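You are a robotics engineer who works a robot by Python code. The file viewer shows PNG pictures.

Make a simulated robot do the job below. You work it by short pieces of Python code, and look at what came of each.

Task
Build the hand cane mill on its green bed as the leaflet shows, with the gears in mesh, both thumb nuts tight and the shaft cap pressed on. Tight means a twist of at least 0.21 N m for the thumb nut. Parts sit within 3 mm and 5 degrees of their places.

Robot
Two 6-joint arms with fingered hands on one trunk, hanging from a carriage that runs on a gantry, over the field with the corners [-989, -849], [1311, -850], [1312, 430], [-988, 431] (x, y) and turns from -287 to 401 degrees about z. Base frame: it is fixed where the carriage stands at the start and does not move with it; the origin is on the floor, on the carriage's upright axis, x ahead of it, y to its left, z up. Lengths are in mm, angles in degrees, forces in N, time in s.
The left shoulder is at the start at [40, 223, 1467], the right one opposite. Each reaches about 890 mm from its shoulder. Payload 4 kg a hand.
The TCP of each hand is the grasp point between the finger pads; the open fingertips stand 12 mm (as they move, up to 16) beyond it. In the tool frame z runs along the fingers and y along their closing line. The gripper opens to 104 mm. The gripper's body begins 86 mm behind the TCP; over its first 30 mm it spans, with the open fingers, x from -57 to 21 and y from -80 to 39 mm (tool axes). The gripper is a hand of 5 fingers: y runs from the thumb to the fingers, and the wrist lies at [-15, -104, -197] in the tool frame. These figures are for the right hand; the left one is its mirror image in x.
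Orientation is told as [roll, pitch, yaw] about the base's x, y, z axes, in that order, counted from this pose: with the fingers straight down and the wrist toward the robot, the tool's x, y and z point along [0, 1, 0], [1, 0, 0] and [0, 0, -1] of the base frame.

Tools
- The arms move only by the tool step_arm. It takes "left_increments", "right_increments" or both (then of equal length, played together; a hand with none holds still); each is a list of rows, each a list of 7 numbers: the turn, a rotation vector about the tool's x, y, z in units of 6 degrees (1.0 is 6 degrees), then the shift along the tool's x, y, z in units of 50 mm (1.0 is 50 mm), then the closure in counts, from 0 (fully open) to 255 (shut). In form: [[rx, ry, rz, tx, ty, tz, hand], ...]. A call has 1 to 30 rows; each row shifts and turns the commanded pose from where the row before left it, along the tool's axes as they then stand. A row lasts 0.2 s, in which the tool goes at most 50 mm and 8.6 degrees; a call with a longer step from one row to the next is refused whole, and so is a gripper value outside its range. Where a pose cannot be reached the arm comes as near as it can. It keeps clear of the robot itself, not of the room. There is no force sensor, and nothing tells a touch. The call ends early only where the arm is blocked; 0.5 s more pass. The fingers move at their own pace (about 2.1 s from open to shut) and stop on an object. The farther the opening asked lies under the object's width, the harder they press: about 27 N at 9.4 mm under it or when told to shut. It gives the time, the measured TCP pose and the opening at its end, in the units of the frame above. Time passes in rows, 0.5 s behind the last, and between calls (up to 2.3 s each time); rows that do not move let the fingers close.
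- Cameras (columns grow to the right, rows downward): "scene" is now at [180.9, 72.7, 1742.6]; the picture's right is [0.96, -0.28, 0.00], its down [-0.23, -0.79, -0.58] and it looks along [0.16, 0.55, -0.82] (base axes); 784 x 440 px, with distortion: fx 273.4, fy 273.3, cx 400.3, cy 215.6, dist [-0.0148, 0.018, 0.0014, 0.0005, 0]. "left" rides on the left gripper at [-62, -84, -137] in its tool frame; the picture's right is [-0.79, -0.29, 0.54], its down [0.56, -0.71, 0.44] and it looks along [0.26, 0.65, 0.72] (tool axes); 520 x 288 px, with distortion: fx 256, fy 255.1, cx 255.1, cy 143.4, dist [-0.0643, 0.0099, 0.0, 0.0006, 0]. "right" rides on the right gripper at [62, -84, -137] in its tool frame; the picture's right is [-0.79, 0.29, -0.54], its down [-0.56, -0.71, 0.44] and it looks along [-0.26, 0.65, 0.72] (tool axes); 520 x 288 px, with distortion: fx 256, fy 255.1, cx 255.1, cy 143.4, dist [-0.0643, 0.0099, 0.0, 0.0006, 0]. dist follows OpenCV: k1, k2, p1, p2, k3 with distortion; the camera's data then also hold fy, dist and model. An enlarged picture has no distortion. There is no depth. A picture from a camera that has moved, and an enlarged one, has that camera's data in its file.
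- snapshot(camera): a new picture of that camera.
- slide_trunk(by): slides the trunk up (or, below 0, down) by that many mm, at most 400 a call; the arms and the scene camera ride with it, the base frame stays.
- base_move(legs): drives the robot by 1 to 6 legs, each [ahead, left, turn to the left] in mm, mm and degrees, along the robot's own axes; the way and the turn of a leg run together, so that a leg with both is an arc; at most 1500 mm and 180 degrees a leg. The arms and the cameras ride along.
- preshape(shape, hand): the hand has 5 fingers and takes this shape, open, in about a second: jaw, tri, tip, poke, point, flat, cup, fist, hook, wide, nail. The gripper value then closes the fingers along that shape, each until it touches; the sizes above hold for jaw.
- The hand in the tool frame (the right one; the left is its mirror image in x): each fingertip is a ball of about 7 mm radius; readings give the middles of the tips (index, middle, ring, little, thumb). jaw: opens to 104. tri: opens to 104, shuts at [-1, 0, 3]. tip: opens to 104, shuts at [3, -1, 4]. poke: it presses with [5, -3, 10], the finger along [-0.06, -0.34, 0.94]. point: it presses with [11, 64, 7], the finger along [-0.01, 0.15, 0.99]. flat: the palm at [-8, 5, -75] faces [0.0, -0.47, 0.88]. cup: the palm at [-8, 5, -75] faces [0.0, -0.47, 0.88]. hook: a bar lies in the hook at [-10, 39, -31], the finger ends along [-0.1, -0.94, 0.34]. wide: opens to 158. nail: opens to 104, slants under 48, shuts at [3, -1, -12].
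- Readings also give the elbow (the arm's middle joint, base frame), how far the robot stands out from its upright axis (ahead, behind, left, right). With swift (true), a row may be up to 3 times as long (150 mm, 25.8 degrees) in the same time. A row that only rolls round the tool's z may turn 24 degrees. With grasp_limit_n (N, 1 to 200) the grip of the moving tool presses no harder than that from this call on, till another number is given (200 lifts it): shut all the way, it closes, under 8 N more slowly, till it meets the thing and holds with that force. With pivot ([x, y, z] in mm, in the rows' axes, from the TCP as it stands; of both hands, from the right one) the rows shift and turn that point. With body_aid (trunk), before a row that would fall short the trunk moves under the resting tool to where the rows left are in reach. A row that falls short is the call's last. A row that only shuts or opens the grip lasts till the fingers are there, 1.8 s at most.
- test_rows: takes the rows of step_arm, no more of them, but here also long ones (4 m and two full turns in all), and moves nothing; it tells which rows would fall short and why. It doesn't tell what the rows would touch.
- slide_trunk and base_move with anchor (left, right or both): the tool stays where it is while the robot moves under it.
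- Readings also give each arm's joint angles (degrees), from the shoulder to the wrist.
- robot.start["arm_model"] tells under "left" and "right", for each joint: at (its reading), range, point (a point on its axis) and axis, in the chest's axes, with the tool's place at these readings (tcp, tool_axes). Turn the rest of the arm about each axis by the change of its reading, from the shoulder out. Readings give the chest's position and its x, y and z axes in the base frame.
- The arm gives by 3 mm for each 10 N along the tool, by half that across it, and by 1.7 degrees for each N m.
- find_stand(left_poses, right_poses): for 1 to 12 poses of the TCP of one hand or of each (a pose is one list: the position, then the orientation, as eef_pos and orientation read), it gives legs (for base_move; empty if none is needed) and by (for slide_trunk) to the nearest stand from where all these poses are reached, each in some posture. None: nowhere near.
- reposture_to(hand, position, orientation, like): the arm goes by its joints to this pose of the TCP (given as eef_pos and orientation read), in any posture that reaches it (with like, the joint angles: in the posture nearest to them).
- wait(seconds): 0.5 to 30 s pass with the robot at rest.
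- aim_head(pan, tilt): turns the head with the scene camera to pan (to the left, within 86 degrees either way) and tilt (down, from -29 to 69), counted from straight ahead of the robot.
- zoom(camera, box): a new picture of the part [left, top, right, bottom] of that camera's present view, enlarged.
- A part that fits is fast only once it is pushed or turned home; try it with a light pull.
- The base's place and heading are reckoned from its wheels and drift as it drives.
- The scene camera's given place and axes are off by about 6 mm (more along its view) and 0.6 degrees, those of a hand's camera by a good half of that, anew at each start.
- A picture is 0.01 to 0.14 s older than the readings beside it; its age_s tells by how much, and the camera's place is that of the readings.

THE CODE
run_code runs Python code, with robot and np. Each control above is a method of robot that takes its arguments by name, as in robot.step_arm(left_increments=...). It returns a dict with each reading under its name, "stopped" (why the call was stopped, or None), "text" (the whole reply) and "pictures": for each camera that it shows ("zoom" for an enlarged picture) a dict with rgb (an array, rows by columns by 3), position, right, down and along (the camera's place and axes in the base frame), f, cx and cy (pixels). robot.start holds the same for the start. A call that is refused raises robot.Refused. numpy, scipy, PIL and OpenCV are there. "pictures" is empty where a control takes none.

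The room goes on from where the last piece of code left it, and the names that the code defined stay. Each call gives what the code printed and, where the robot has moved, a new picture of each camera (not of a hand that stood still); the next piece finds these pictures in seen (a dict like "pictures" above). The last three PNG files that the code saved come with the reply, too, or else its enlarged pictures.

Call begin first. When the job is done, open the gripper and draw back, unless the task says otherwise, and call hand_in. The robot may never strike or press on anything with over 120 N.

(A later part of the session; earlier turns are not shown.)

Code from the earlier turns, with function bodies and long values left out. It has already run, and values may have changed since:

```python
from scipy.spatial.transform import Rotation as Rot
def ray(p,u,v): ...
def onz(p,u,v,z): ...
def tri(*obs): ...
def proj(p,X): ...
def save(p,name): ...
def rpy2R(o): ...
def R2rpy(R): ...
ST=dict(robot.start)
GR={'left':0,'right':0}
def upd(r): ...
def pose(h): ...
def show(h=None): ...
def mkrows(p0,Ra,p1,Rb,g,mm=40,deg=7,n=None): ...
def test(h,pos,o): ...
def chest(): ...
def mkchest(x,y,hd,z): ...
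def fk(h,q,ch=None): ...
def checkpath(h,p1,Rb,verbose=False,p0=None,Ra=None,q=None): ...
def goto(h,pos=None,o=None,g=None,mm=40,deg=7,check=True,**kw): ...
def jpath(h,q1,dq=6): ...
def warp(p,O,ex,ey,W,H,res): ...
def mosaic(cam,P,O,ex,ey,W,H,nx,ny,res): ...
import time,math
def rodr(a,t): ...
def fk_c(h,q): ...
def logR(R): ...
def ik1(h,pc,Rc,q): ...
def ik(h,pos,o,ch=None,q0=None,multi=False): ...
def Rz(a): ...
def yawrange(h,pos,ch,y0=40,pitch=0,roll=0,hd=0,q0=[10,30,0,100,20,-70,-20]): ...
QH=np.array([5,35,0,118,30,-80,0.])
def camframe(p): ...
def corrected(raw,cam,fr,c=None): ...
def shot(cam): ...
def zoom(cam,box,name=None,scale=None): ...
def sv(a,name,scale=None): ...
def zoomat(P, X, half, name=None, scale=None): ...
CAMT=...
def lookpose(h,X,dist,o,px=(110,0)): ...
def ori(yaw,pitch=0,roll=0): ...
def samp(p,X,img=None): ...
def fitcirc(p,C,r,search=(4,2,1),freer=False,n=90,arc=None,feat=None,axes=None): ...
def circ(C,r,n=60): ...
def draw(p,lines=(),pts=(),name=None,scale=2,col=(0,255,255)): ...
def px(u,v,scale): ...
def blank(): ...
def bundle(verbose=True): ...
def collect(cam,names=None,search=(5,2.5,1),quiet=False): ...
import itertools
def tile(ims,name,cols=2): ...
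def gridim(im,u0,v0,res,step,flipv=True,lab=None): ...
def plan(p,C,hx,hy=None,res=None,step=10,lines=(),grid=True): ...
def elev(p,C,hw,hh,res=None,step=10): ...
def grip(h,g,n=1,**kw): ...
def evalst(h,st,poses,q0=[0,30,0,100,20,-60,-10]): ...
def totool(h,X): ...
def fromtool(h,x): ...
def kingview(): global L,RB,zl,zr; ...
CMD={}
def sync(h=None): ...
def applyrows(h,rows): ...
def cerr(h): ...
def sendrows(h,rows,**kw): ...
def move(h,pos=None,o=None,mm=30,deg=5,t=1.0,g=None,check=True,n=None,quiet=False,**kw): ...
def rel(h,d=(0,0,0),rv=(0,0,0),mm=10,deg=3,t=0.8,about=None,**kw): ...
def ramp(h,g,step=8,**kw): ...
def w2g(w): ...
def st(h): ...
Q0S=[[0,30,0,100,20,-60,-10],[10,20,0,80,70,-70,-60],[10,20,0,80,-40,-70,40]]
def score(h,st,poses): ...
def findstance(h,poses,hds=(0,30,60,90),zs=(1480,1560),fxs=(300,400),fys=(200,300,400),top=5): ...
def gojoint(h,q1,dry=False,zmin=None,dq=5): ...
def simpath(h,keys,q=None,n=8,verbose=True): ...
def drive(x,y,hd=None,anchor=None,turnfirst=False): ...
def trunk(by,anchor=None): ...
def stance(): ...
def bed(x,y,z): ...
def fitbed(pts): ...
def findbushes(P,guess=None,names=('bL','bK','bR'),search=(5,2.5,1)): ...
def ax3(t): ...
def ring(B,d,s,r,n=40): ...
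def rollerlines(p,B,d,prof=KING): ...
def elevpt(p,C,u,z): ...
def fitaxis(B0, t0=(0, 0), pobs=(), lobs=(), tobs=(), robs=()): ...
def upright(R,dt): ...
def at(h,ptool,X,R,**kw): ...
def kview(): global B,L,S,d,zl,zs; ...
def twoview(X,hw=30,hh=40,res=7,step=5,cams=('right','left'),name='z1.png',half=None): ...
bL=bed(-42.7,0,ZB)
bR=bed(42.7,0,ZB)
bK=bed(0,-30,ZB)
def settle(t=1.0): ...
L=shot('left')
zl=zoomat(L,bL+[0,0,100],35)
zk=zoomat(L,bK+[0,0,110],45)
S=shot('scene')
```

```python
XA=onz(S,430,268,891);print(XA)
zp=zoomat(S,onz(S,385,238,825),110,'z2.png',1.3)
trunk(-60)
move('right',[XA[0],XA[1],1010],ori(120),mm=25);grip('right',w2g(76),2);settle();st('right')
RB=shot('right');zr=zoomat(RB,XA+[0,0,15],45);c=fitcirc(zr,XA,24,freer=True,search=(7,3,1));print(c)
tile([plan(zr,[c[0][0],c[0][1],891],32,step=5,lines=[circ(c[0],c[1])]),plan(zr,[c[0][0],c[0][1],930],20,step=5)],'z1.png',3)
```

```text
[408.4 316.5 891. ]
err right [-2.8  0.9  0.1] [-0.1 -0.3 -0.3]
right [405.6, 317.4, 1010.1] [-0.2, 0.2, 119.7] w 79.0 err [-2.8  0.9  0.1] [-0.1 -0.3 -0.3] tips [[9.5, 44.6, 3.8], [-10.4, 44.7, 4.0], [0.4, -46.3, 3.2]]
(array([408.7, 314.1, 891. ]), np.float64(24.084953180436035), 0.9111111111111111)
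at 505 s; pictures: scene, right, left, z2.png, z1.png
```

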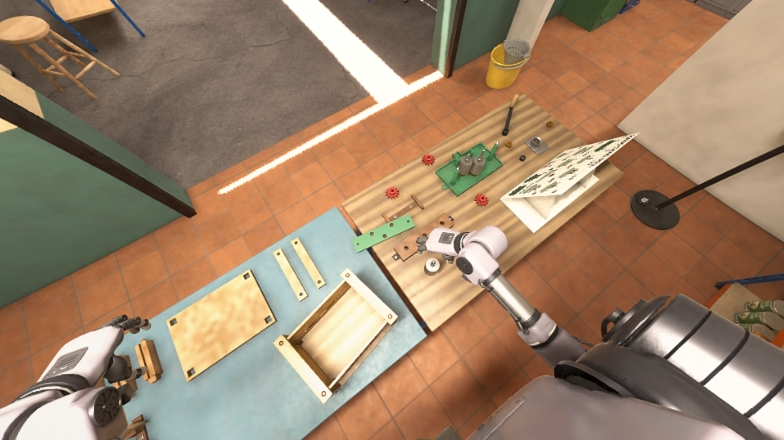

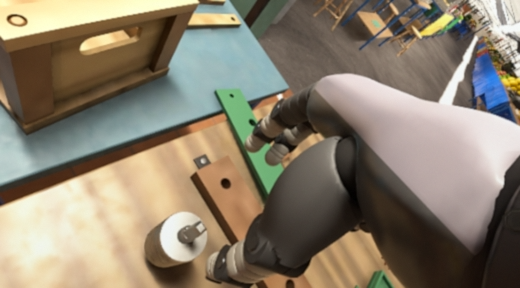

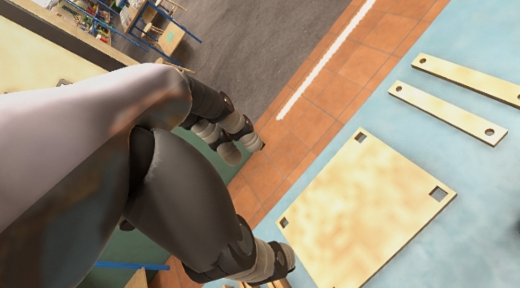

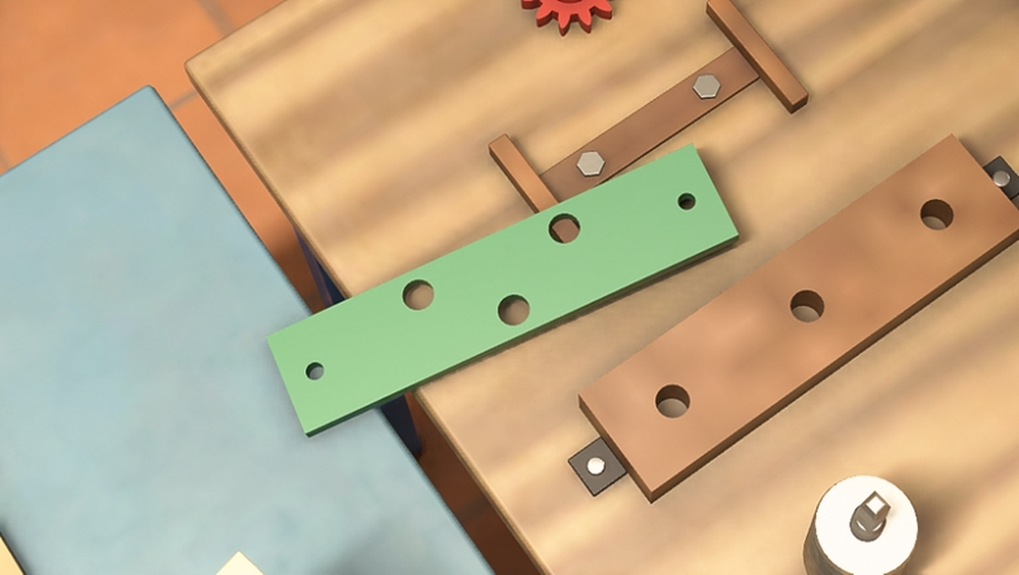

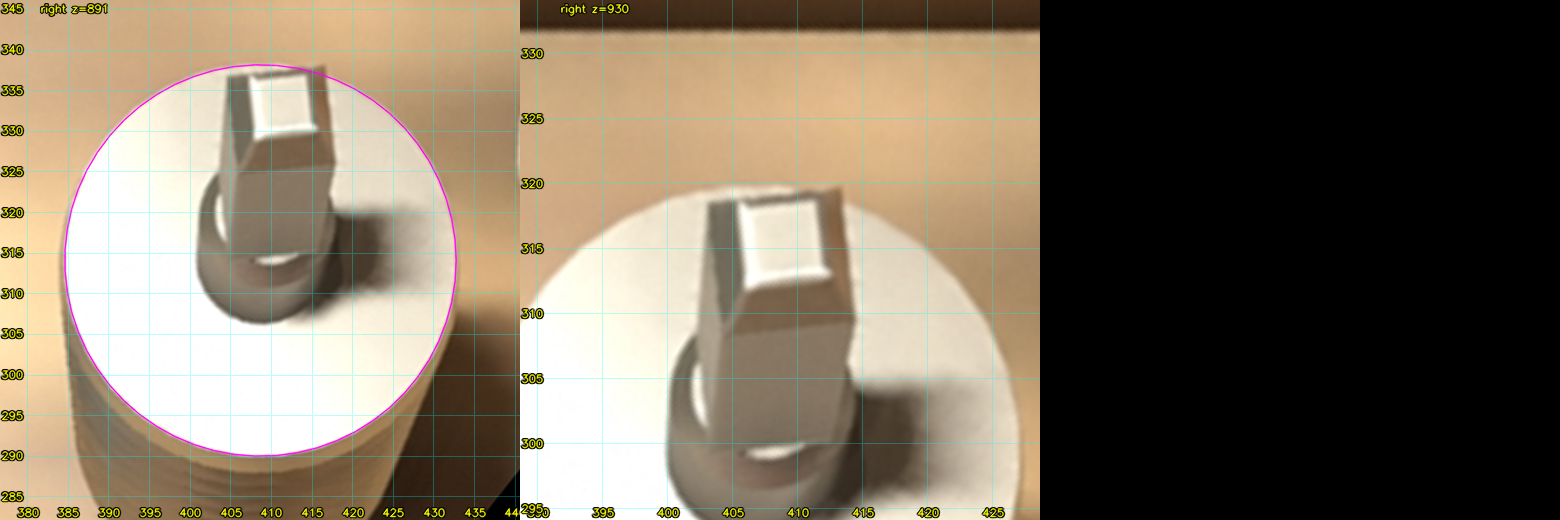

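```python
def cmdpt(h,X): return CMD[h][0]+CMD[h][1]@totool(h,X)
XA=cmdpt('right',c[0]);XA[2]=876;Rg=ori(105.8);Pg=XA-Rg@[-0.8,0,3.5]
move('right',Pg+[0,0,100],Rg,mm=15,t=0,quiet=True);move('right',Pg+[0,0,45],Rg,mm=10,quiet=True);st('right')
RB=shot('right');zr=zoomat(RB,XA+[0,0,25],40);c=fitcirc(zr,XA+[0,0,15],24,freer=True,search=(4,2,.8));print(c,totool('right',c[0]))
S=shot('scene');zs=zoomat(S,XA+[0,0,20],50,'z2.png')
tile([plan(zr,XA+[0,0,15],35,step=5,lines=[circ(c[0],c[1])])],'z1.png',1)
```

```text
right [408.2, 312.9, 922.9] [0.2, 0.2, 105.9] w 79.0 err [-1.9 -0.2 -1.6] [-0.2  0.1  0.1] tips [[9.5, 44.6, 3.8], [-10.4, 44.7, 4.0], [0.4, -46.3, 3.2]]
(array([408.7, 313.1, 891. ]), np.float64(24.230481316893613), 0.7888888888888889) [-0.6  0.1 31.9]
at 509 s; pictures: scene, right, z2.png, z1.png
```

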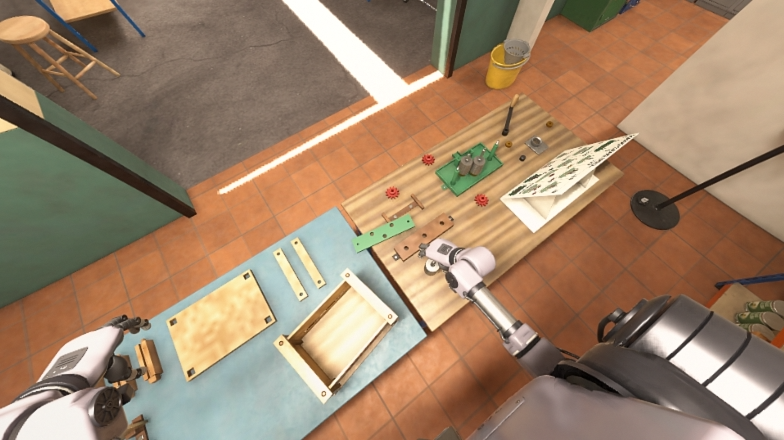

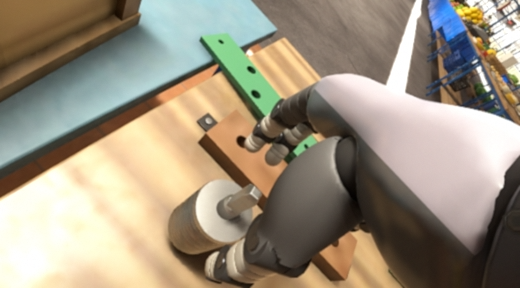

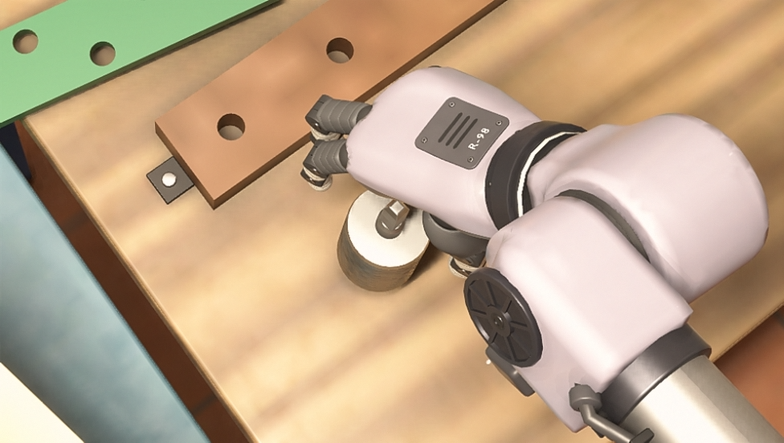

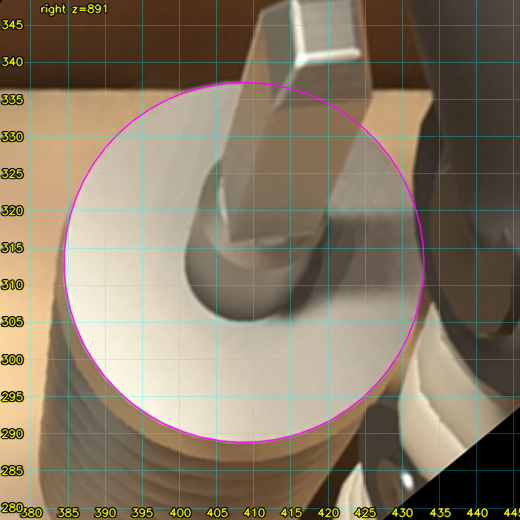

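```python
move('right',Pg,Rg,mm=6,quiet=True)
ramp('right',w2g(56),10);ramp('right',w2g(42),4);st('right');grip('right',255,4);settle(.5);st('right')
rel('right',[0,0,15],mm=4,quiet=True);st('right')
twoview(XA+[0,0,-5],45,75,res=3.5,step=10,cams=('right','scene'))
```

```text
right [408.3, 311.2, 879.1] [0.2, 0.2, 105.9] w 43.1 err [-1.8 -1.9 -0.4] [-0.2  0.1  0.1] tips [[8.8, 29.4, 3.5], [-9.6, 29.0, 3.0], [0.3, -29.1, 3.4]]
right [408.3, 311.0, 879.2] [0.2, 0.2, 105.9] w 36.8 err [-1.8 -2.1 -0.3] [-0.2  0.1  0.1] tips [[8.1, 28.6, 4.1], [-10.2, 27.8, 4.0], [0.5, -28.5, 2.7]]
right [409.0, 311.5, 893.7] [0.2, 0.3, 105.9] w 36.0 err [-1.1 -1.6 -0.8] [-0.3  0.1  0.1] tips [[8.1, 28.6, 4.1], [-10.2, 27.8, 4.0], [0.5, -28.5, 2.7]]
at 520 s; pictures: scene, right, z1.png
```

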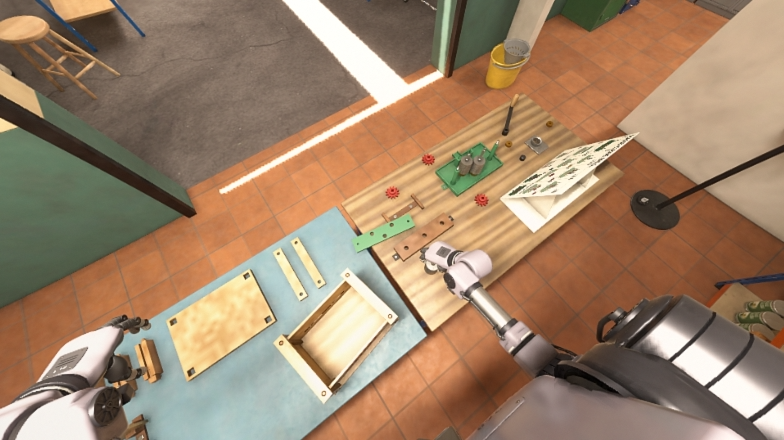

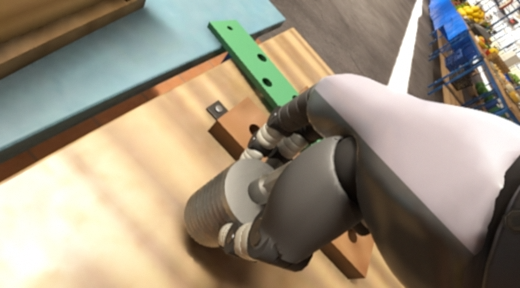

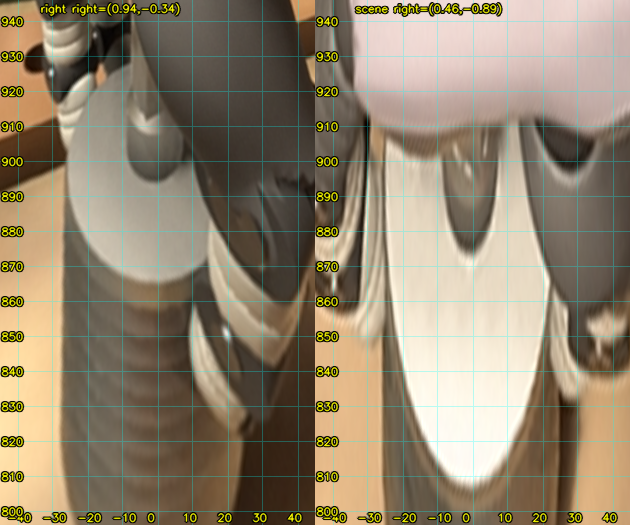

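```python
move('right',[430,340,1030],ori(115),mm=15,quiet=True)
trunk(80);st('right')
drive(570,190,90)
S=shot('scene');show()
b=findbushes(S,names=('bR',),search=(10,4,1))
zs=zoomat(S,bed(0,0,880),110,'z1.png',1.3)
```

```text
right [428.0, 339.8, 1094.1] [0.0, 0.3, 114.6] w 35.8 err [0. 0. 0.] [0. 0. 0.] tips [[8.1, 28.6, 4.1], [-10.2, 27.8, 4.0], [0.8, -27.5, 2.5]]
base [574.5, 189.8, 89.3] chest [574.8, 190.6, 1626.1]
left [175.2, 682.2, 1282.7] [8.8, -0.6, 76.4] w 65.0 q [4.4, 35.4, 0.0, 118.3, 30.4, -79.6, 0.4] elb [155.2, 284.4, 1348.7]
right [856.0, 545.0, 1095.4] [0.1, 0.4, 115.0] w 35.1 q [-20.3, 13.7, 0.0, 117.4, 25.7, -61.9, -21.5] elb [881.3, 138.9, 1301.5]
base [574.5, 189.8, 89.3] chest [574.8, 190.6, 1626.1] t 531.1
bR [873.6 564.7 834.9] 8.38 0.83
at 531 s; pictures: scene, right, left, z1.png
```

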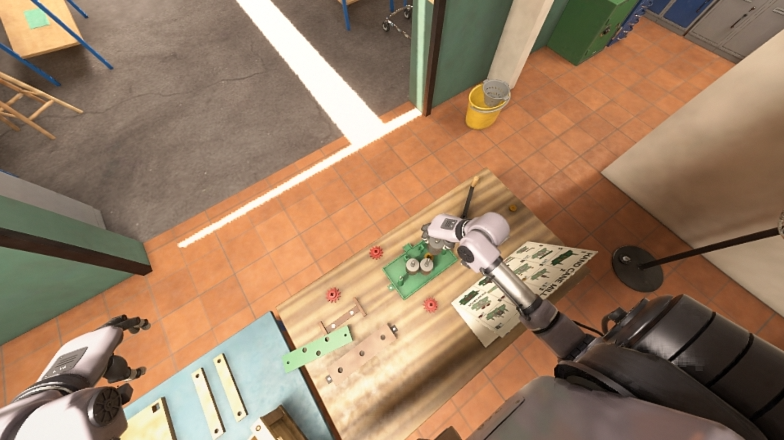

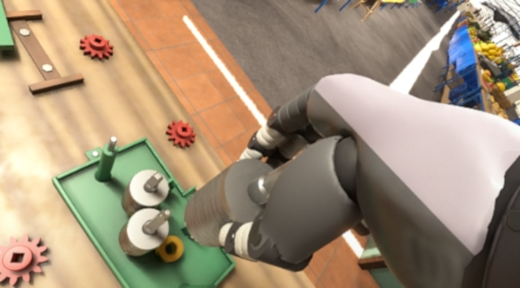

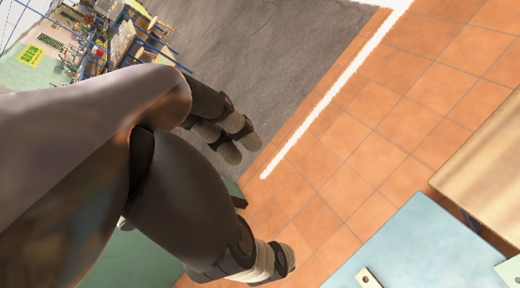

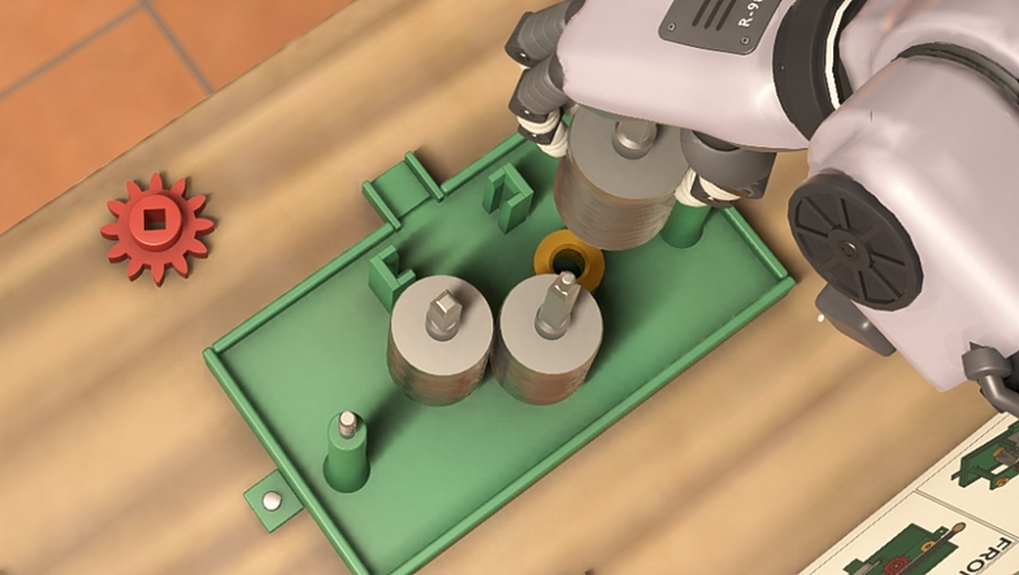

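```python
move('right',[878,568,1070],ori(125),mm=10,quiet=True)
trunk(1550-ST['chest position'][2],anchor='right');st('right')
best=[]
for yw,pt,rl,x,y,z in itertools.product((-30,-15,0),(-35,-20),(0,20),(450,520),(720,770),(1020,1070)):
    p=np.array([x,y,z]);R=ori(yw,pt,rl);c,Rc=CAMT['left'];v=(R@Rc).T@(bR-(p+R@c));uv=(255+256*v[0]/v[2],143+256*v[1]/v[2])
    if not(310<uv[0]<470 and 50<uv[1]<230): continue
    s=ik('left',p,R,q0=[10,20,0,70,70,-80,-60])
    if s['e']<1 and s['mg']>8 and s['sv']>25: best.append(((p+R@c)[1],s['mg'],yw,pt,rl,x,y,z,np.round(uv),s['q'].round()))
best.sort(key=lambda a:-a[0]);print(best[0])
gojoint('left',best[0][-1],zmin=980)
St=np.array([-0.8,0,77.5]);R1=ori(125);away=(bR-bK)/np.linalg.norm(bR-bK)
at('right',St,bR+away*6+[0,0,80],R1,mm=10,quiet=True);st('right')
twoview(bR+[0,0,70],50,110,res=3.3,step=10,cams=('right','left','scene'))
```

```text
right [879.3, 567.5, 1069.4] [0.0, 0.2, 124.7] w 35.1 err [0. 0. 0.] [0. 0. 0.] tips [[8.1, 28.6, 4.1], [-10.2, 27.8, 4.0], [0.2, -28.2, 3.1]]
(np.float64(708.0), np.float64(24.4), 0, -20, 0, 450, 770, 1070, array([372.,  80.]), array([ 41.,   4.,   0.,  46.,  60., -91., -93.]))
right [878.3, 567.3, 992.9] [-0.1, -0.1, 125.2] w 35.5 err [-0.1 -0.7  0.5] [ 0.1 -0.   0.2] tips [[8.1, 28.6, 4.1], [-10.2, 27.8, 4.0], [-0.1, -27.7, 3.3]]
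at 545 s; pictures: scene, right, left, z1.png
```

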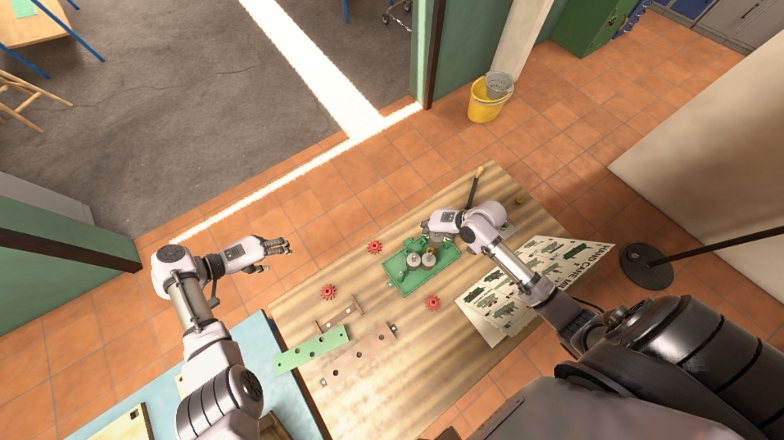

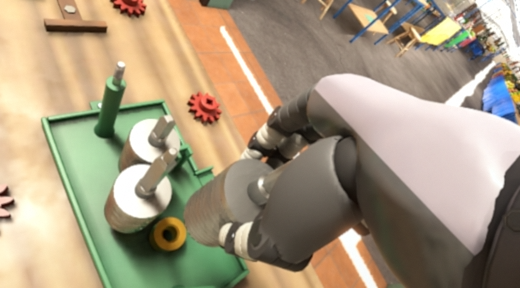

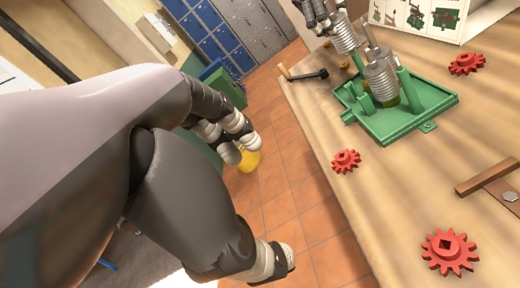

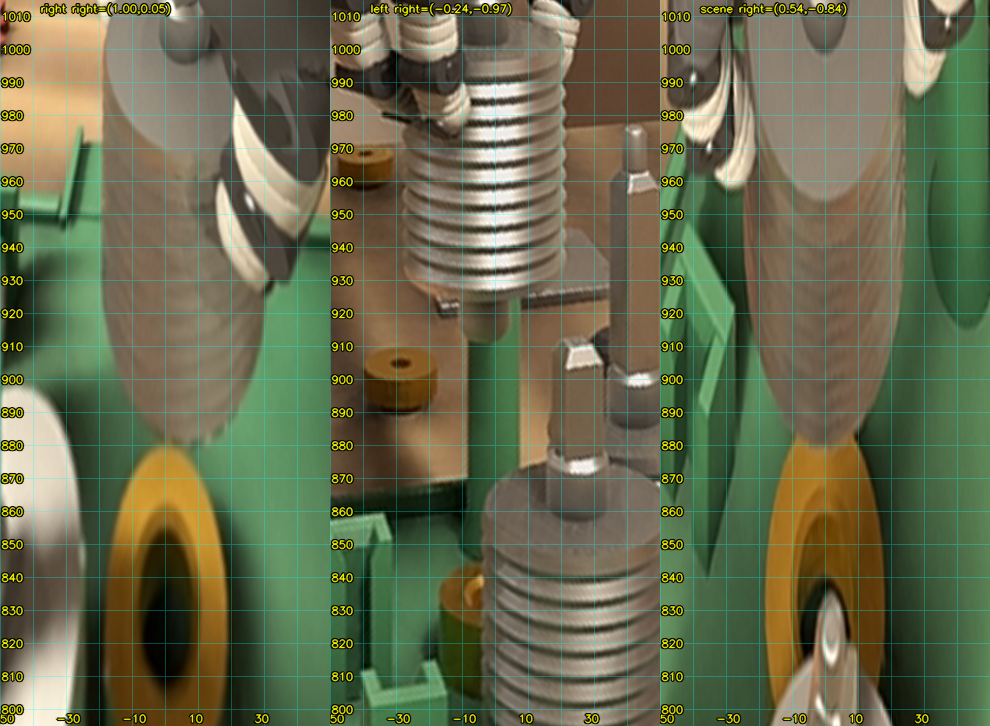

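```python
at('right',St,bR+away*4+[0,0,60],R1,mm=6,t=0,quiet=True);at('right',St,bR+away*4+[0,0,12],R1,mm=8,t=0,quiet=True);at('right',St,bR+[0,0,5],R1,mm=3,quiet=True);st('right')
twoview(bR+[0,0,5],32,40,res=7,step=5,cams=('right','left'))
```

```text
right [873.8, 564.2, 918.1] [-0.1, -0.1, 125.2] w 35.8 err [ 0.3 -0.4  0.7] [ 0.1 -0.   0.2] tips [[8.1, 28.6, 4.1], [-10.2, 27.8, 4.0], [1.1, -29.0, 2.9]]
at 550 s; pictures: scene, right, z1.png
```

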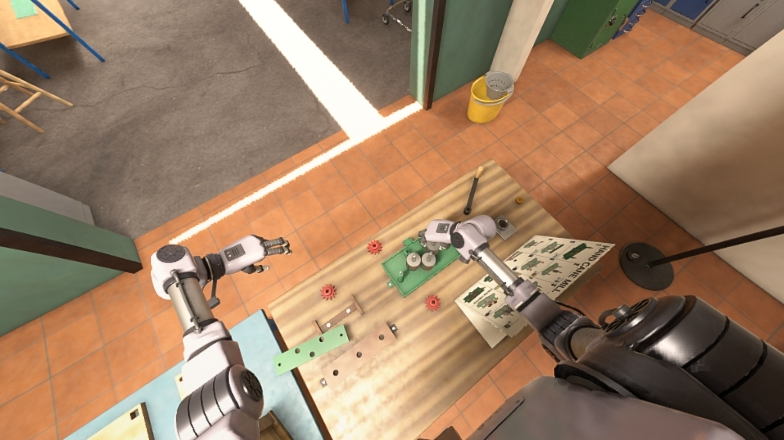

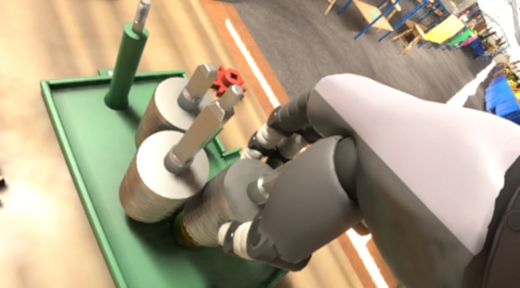

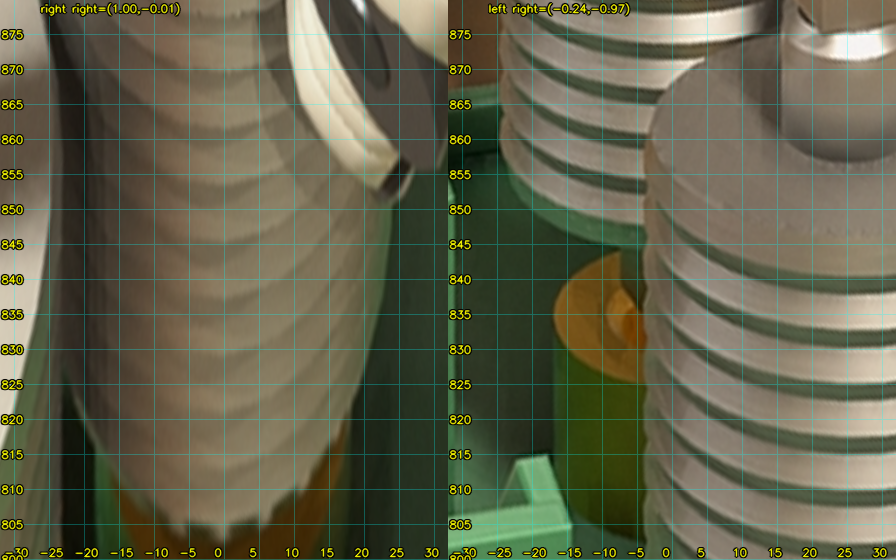

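```python
rel('right',[-0.1,-0.9,0],quiet=True,t=0);rel('right',[0,0,-23],mm=2.5,quiet=True);st('right')
twoview(bR+[0,0,25],32,55,res=6,step=5,cams=('left',))
```

```text
right [872.6, 563.9, 895.5] [-0.1, -0.1, 125.2] w 35.8 err [-0.8  0.2  1.1] [ 0.1 -0.   0.2] tips [[8.1, 28.6, 4.1], [-10.2, 27.8, 4.0], [0.2, -27.8, 4.1]]
at 554 s; pictures: scene, right, z1.png
```

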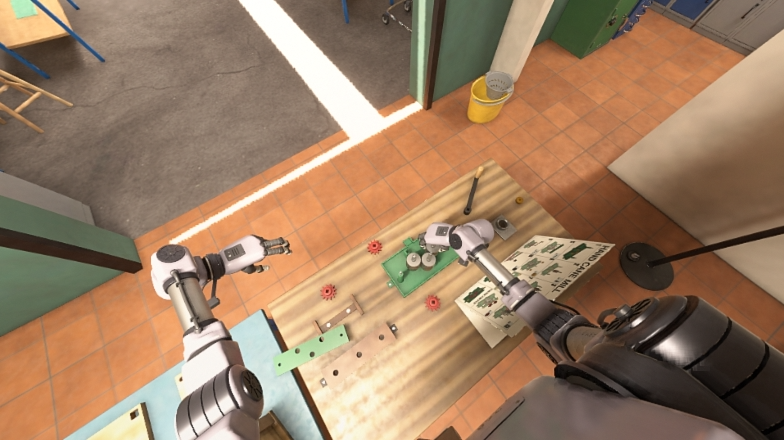

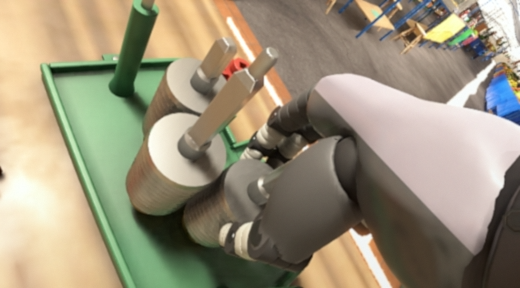

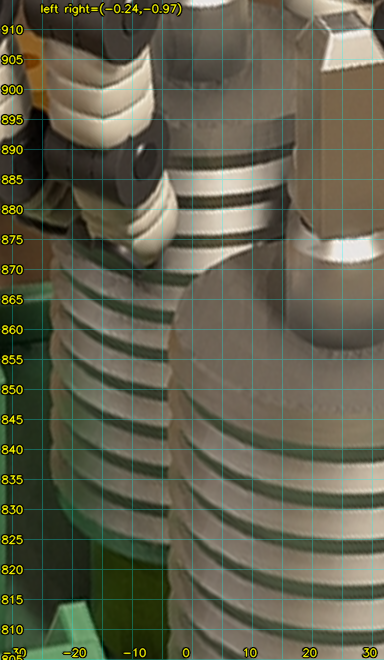

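```python
ramp('right',w2g(68),14);rel('right',[0,0,130],mm=12,quiet=True);st('right')
RB=shot('right');zr=zoomat(RB,bR+[0,0,100],35);a=plan(zr,[*bR[:2],945],18,step=5,res=12)
move('right',[900,680,1050],ori(135,15,0),mm=20,quiet=True)
RB=shot('right');L=shot('left');S=shot('scene')
GC=bed(0,38,865)
zr=zoomat(RB,GC,50);zl=zoomat(L,GC,50);zs=zoomat(S,GC,50)
b_=plan(zr,GC,50,27,step=5,res=8);c_=plan(zs,GC,50,27,step=5,res=8);d_=plan(zl,GC,50,27,step=5,res=8)
tile([b_,c_,d_,a],'z1.png',2)
```

```text
right [872.2, 563.1, 1024.1] [-0.2, -0.2, 125.2] w 67.5 err [-1.2 -0.6 -0.3] [ 0.3 -0.   0.2] tips [[9.2, 40.7, 4.0], [-10.3, 40.9, 3.5], [0.4, -41.6, 3.0]]
at 564 s; pictures: scene, right, z1.png
```

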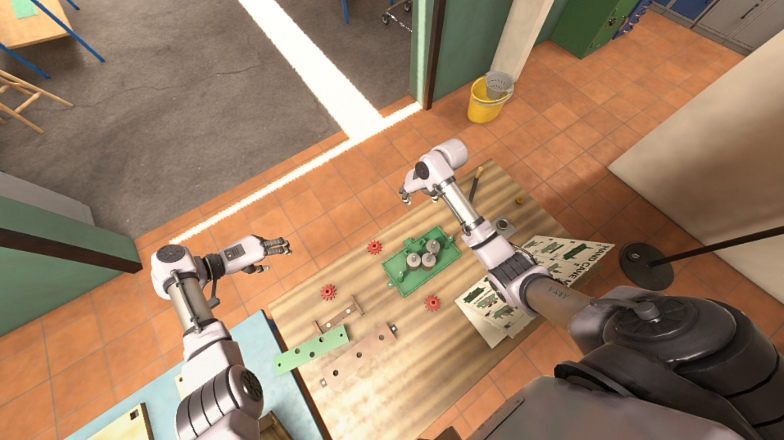

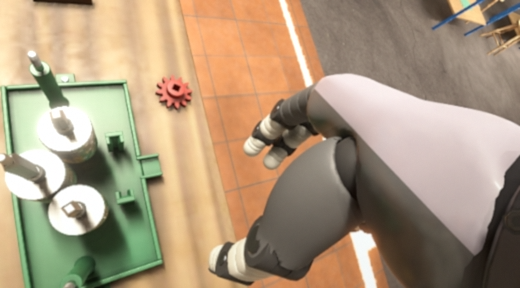

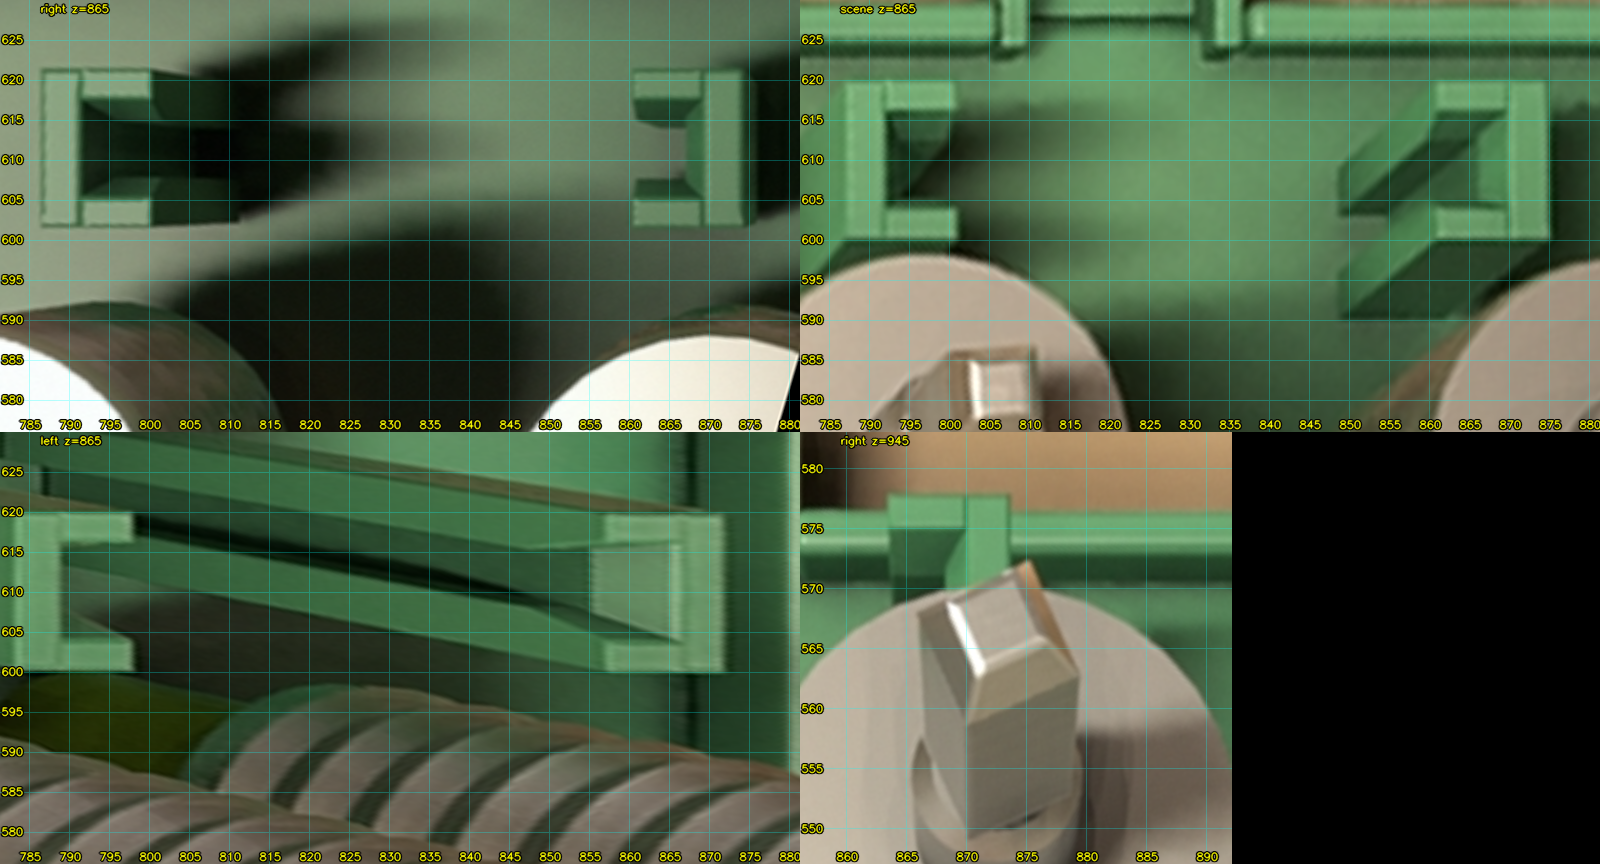

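```python
move('right',[930,600,1120],ori(110),mm=25,quiet=True)
trunk(1640-ST['chest position'][2])
gojoint('left',QH,zmin=1080)
drive(900,220,90)
S=shot('scene');show()
F0=np.array([1175,480,807.])
p,R=lookpose('right',F0,330,ori(100,5,0),(100,0));print(p,ik('right',p,R)['mg'])
move('right',[p[0],p[1]+40,1080],R,mm=25,quiet=True)
RB=shot('right');S=shot('scene');zr=zoomat(RB,F0,60);zs=zoomat(S,F0,60)
tile([plan(zr,F0,60,step=5,res=5.5),plan(zs,F0,60,step=5,res=5.5)],'z1.png',2)
```

```text
base [895.4, 223.4, 90.2] chest [898.5, 221.2, 1627.5]
left [493.1, 712.6, 1285.0] [9.1, -0.4, 76.9] w 65.0 q [5.5, 34.5, 0.0, 118.1, 29.8, -81.0, -0.5] elb [477.4, 318.1, 1348.9]
right [1247.9, 632.5, 1197.5] [0.1, -0.4, 111.0] w 67.6 q [-14.6, 37.1, 0.0, 122.8, 37.5, -64.6, -1.3] elb [1327.2, 221.4, 1353.9]
base [895.4, 223.4, 90.2] chest [898.5, 221.2, 1627.5] t 578.1
[1262.4  427.   962.1] 28.5
at 582 s; pictures: scene, right, left, z1.png
```

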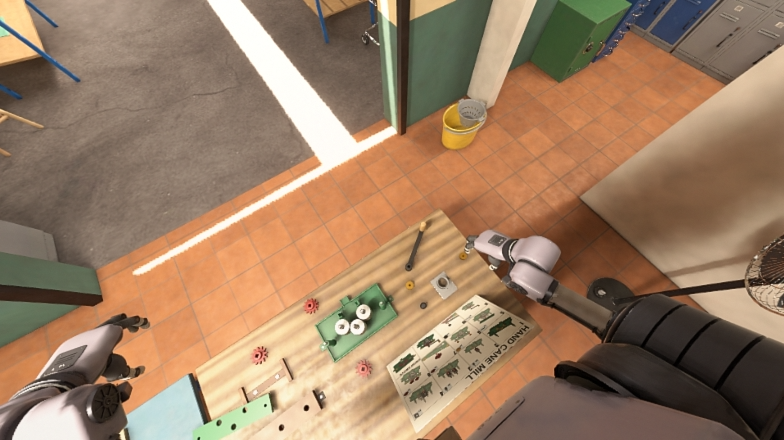

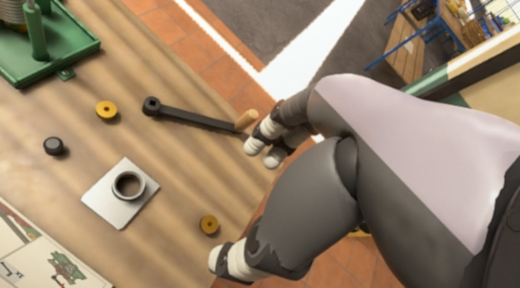

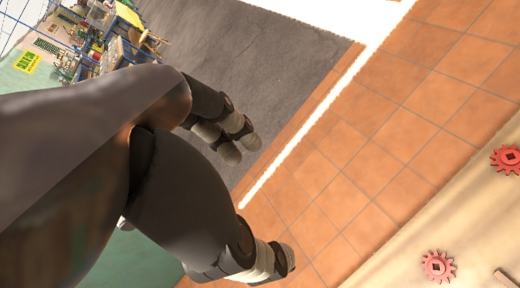

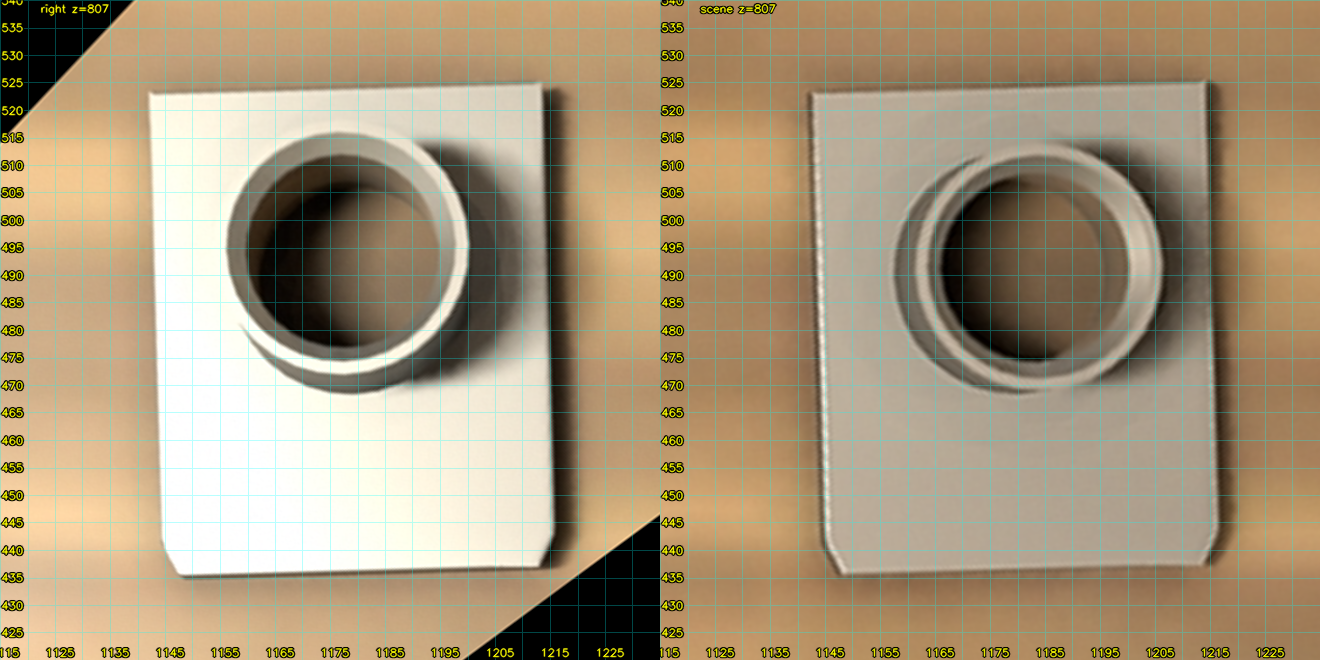

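```python
LEAF=np.array([[x,385-161*f,803+252*f] for x in np.linspace(838,1255,12) for f in np.linspace(0,1,9)])
def segd(P,a,b):
    v=b-a;t=np.clip((P-a)@v/(v@v),0,1);return np.linalg.norm(P-a-t[:,None]*v,axis=1).min()
def leafclear(h,q,ch):
    p,R,pts=fk(h,q,ch);cam=p+R@CAMT[h][0]
    return min(segd(LEAF,pts[1],pts[3])-70,segd(LEAF,pts[3],pts[5])-60,segd(LEAF,pts[5],p+R@[0,0,-90])-60,segd(LEAF,cam,pts[5])-30)
def score(h,st,poses,minleaf=40):
    ch=mkchest(*st);sc=999;q=None;qs=[]
    for pos,R in poses:
        best=None
        for q0 in([q] if q is not None else Q0S):
            s=ik(h,pos,R,ch,q0)
            if s['e']<1 and s['q'][5]<0: best=s;break
        if best is None: return -1,None
        q=best['q'];qs.append(best);sc=min(sc,best['mg'],best['sv']*0.45,leafclear(h,q,ch)-minleaf+20)
    return sc,qs
def findstance(h,poses,hds=(0,30,60,90),zs=(1480,1560),fxs=(300,400),fys=(200,300,400),top=5,pr=True):
    c=np.mean([p for p,R in poses],0);out=[];sg=1 if h=='left' else -1
    for hd,z,fx,fy in itertools.product(hds,zs,fxs,fys):
        b=c-Rz(hd)@[fx,sg*fy,0]
        if b[1]>420 or b[0]>1300: continue
        sc,qs=score(h,(b[0],b[1],hd,z),poses)
        if sc>0: out.append((round(sc),(round(b[0]),round(b[1]),hd,z),[s['q'].round().astype(int).tolist() for s in qs],round(min(s['elb'][2] for s in qs))))
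    out.sort(key=lambda a:-a[0])
    if pr:
        for o in out[:top]: print(o)
    return out
# plate frame: columns w,t,n ; on the table = Rz(1.5); in the slot t=+z, n=+y
Fp=Rz(1.5);Fs=np.array([[-1,0,0],[0,0,1],[0,1,0]],float).T
def graspR(gam,tilt): return Rot.from_euler('x',-tilt,degrees=True).as_matrix()@ori(gam)
t0=time.time()
for h,gams,hds in(('left',(180,150,210,240,270),(0,30,60)),('right',(0,30,-30,-60,-90),(120,150,180))):
    for gam in gams:
        Rg=graspR(gam,15)
        o=findstance(h,[([831,626,885],Fs@Rg),([831,626,950],Fs@Rg)],hds=hds,zs=(1400,1480,1560),fxs=(300,420),fys=(100,200,300),pr=False)
        print(h,gam,'place',o[0] if o else None)
print(time.time()-t0)
```

```text
left 180 place (34, (621, 389, 30, 1400), [[-9, 13, 0, 89, 93, -81, -17], [-13, 16, 0, 104, 94, -78, -6]], 1064)
left 150 place (20, (621, 389, 30, 1400), [[1, 12, 0, 69, 107, -95, -52], [-6, 16, 0, 89, 111, -89, -40]], 1064)
left 210 place (35, (671, 303, 30, 1400), [[-12, 26, 0, 96, 87, -79, 14], [-16, 34, 0, 109, 91, -75, 25]], 1091)
left 240 place (36, (411, 326, 0, 1400), [[-4, 32, 0, 89, 75, -70, 62], [-7, 40, 0, 102, 79, -69, 73]], 1107)
left 270 place (36, (531, 326, 0, 1480), [[-12, 29, 0, 87, 69, -79, 79], [-18, 38, 0, 102, 75, -79, 90]], 1180)
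right 0 place (34, (1041, 389, 150, 1400), [[-9, 13, 0, 89, 93, -81, -17], [-13, 17, 0, 104, 94, -78, -6]], 1064)
right 30 place (20, (1041, 389, 150, 1400), [[1, 12, 0, 69, 107, -95, -52], [-6, 16, 0, 89, 111, -89, -40]], 1064)
right -30 place (35, (991, 303, 150, 1400), [[-12, 26, 0, 96, 87, -79, 14], [-16, 34, 0, 109, 91, -75, 25]], 1091)
right -60 place (36, (1251, 326, 180, 1400), [[-4, 32, 0, 89, 75, -70, 62], [-7, 40, 0, 102, 79, -69, 73]], 1107)
right -90 place (36, (1131, 326, 180, 1480), [[-12, 29, 0, 87, 69, -79, 79], [-18, 38, 0, 102, 75, -79, 90]], 1181)
13.87905478477478
at 582 s; pictures: none, as the robot has not moved
```

```python
Rgf=graspR(270,0)
o=findstance('left',[([831,624,890],Fs@Rgf),([831,624,960],Fs@Rgf)],hds=(-15,0,20),zs=(1440,1500),fxs=(280,360),fys=(200,260,320),top=4)
o=findstance('left',[([1179,490,821],Fp@Rgf),([1179,490,960],Fp@Rgf)],hds=(-30,-15,0),zs=(1480,1540),fxs=(300,400),fys=(200,260,320),top=4)
```

```text
(35, (551, 364, 0, 1440), [[-16, 32, 0, 91, 86, -80, 78], [-23, 43, 0, 106, 94, -75, 88]], 1151)
(32, (400, 408, -15, 1440), [[-8, 35, 0, 79, 92, -73, 81], [-16, 45, 0, 95, 99, -68, 92]], 1158)
(32, (551, 304, 0, 1440), [[-13, 38, 0, 81, 93, -82, 71], [-22, 50, 0, 97, 103, -75, 79]], 1169)
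(32, (551, 364, 0, 1500), [[-9, 26, 0, 73, 81, -82, 66], [-17, 33, 0, 93, 87, -80, 79]], 1189)
(36, (673, 413, -30, 1480), [[2, 18, 0, 74, 56, -64, -77], [-6, 28, 0, 105, 58, -74, -54]], 1155)
(35, (822, 317, -15, 1540), [[-7, 12, 0, 74, 53, -64, -94], [-18, 19, 0, 109, 53, -77, -72]], 1202)
(33, (806, 259, -15, 1540), [[-4, 19, 0, 68, 62, -65, -99], [-18, 31, 0, 105, 65, -72, -74]], 1213)
(32, (789, 415, -30, 1540), [[-11, 11, 0, 78, 52, -55, -81], [-22, 18, 0, 112, 48, -67, -59]], 1203)
at 582 s; pictures: none, as the robot has not moved
```

```python
move('right',[1260,600,1200],ori(105),mm=25,quiet=True);gojoint('right',QH,zmin=1150)
drive(800,290,-10)
upd(robot.aim_head(pan=35,tilt=66));settle()
S=shot('scene');show()
print(score('left',(*stance()[:3],1520),[([1179,490,821],Fp@Rgf),([1179,490,960],Fp@Rgf)]))
zs=zoomat(S,[1179,490,807],60)
tile([plan(zs,[1179,480,807],70,step=10)],'z1.png')
```

```text
base [799.7, 285.8, -9.1] chest [800.3, 287.1, 1627.1]
left [1352.2, 606.2, 1286.3] [9.1, -0.4, -22.6] w 65.0 q [5.5, 34.5, 0.0, 118.1, 29.8, -81.0, -0.5] elb [963.1, 682.2, 1348.8]
right [1223.0, -188.3, 1283.8] [-9.1, -0.9, 4.2] w 67.6 q [4.8, 34.9, 0.0, 118.0, 29.8, -79.7, -0.1] elb [824.2, -141.2, 1347.2]
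base [799.7, 285.8, -9.1] chest [800.3, 287.1, 1627.1] t 597.3
(np.float64(29.7), [{'q': array([  0.2,  11.5,   0. ,  70.6,  51.4, -71.2, -96.5]), 'e': np.float64(0.0), 'mg': np.float64(34.5), 'sv': 84, 'elb': array([ 917.2,  563.9, 1183. ]), 'wr': array([1191.3,  594.7, 1018.3])}, {'q': array([ -8.8,  18.3,   0. , 105.1,  53.8, -85.3, -74.4]), 'e': np.float64(0.0), 'mg': np.float64(29.7), 'sv': 90, 'elb': array([ 872.2,  611. , 1192.6]), 'wr': array([1191.3,  594.7, 1157.3])}])
at 597 s; pictures: scene, right, left, z1.png
```

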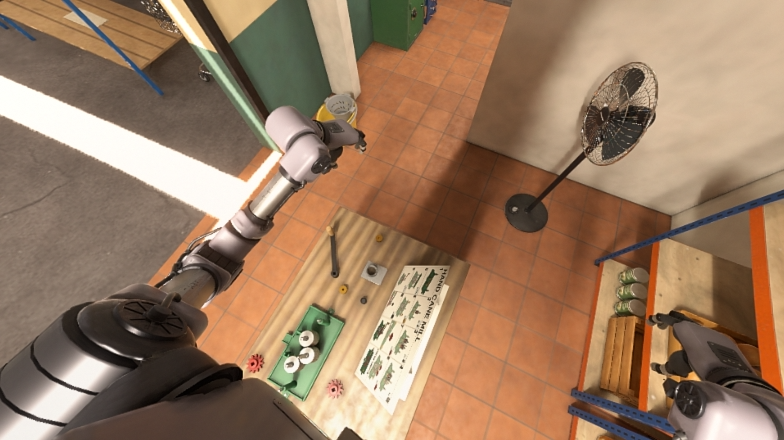

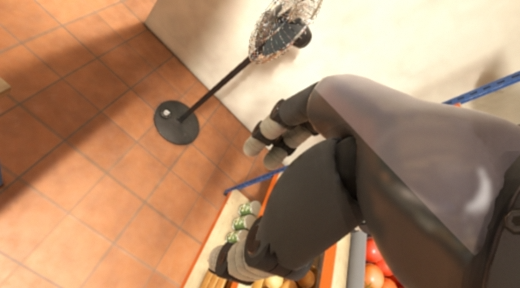

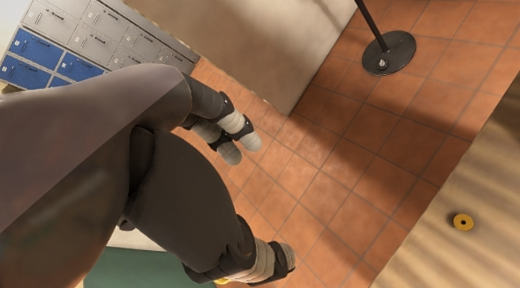

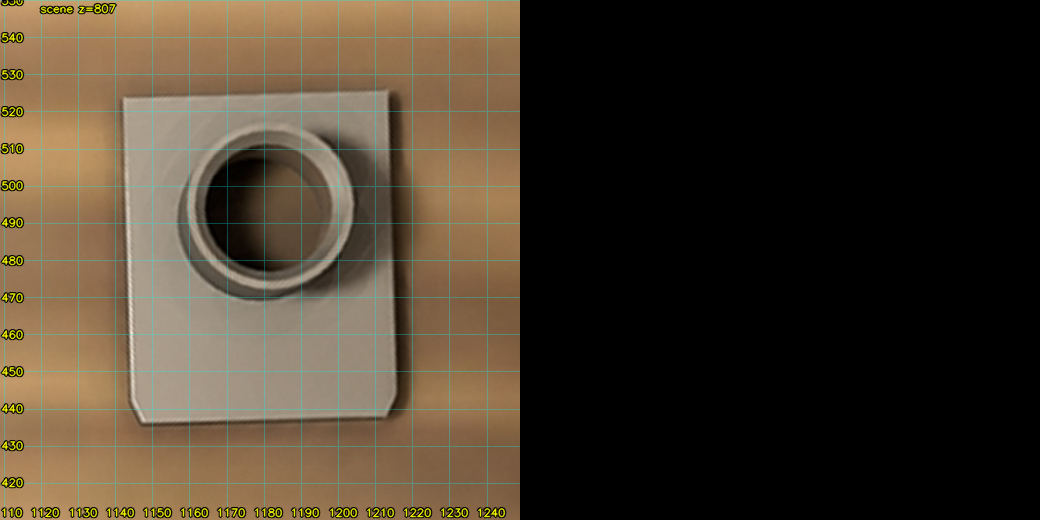

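```python
Rg=Fp@Rgf
s=ik('left',[1200,520,1120],ori(-80),q0=[-8,18,0,105,53,-85,-74]);print(s['mg'])
gojoint('left',s['q'],zmin=1080)
trunk(1520-ST['chest position'][2]);st('left')
move('left',[1179,490,940],Rg,mm=20,quiet=True);grip('left',w2g(64),2);move('left',[1179,490,865],Rg,mm=12,quiet=True);st('left')
L=shot('left');zl=zoomat(L,[1179,485,820],55);c=fitcirc(zl,[1179,490,826],21.5,freer=True,search=(3,1.5,.8));print(c,totool('left',c[0]))
tile([plan(zl,[1179,480,807],50,step=5),plan(zl,[1179,490,826],35,step=5,lines=[circ(c[0],c[1])])],'z1.png')
```

```text
31.5
left [1198.8, 520.9, 1014.6] [0.0, 0.1, -79.6] w 65.0 err [0. 0. 0.] [0. 0. 0.] tips [[-9.1, 41.2, 3.8], [8.9, 41.1, 3.9], [-0.4, -41.0, 3.5]]
left [1177.5, 489.4, 866.8] [-0.1, -0.1, -88.7] w 62.8 err [-1.5 -0.6  1.8] [-0.1  0.1 -0.2] tips [[-8.5, 39.4, 4.4], [10.1, 39.2, 3.5], [0.3, -40.0, 2.9]]
(array([1177.6,  492.6,  826. ]), np.float64(20.718863186678032), 0.4888888888888889) [ 0.2 -3.3 40.8]
at 611 s; pictures: scene, right, left, z1.png
```

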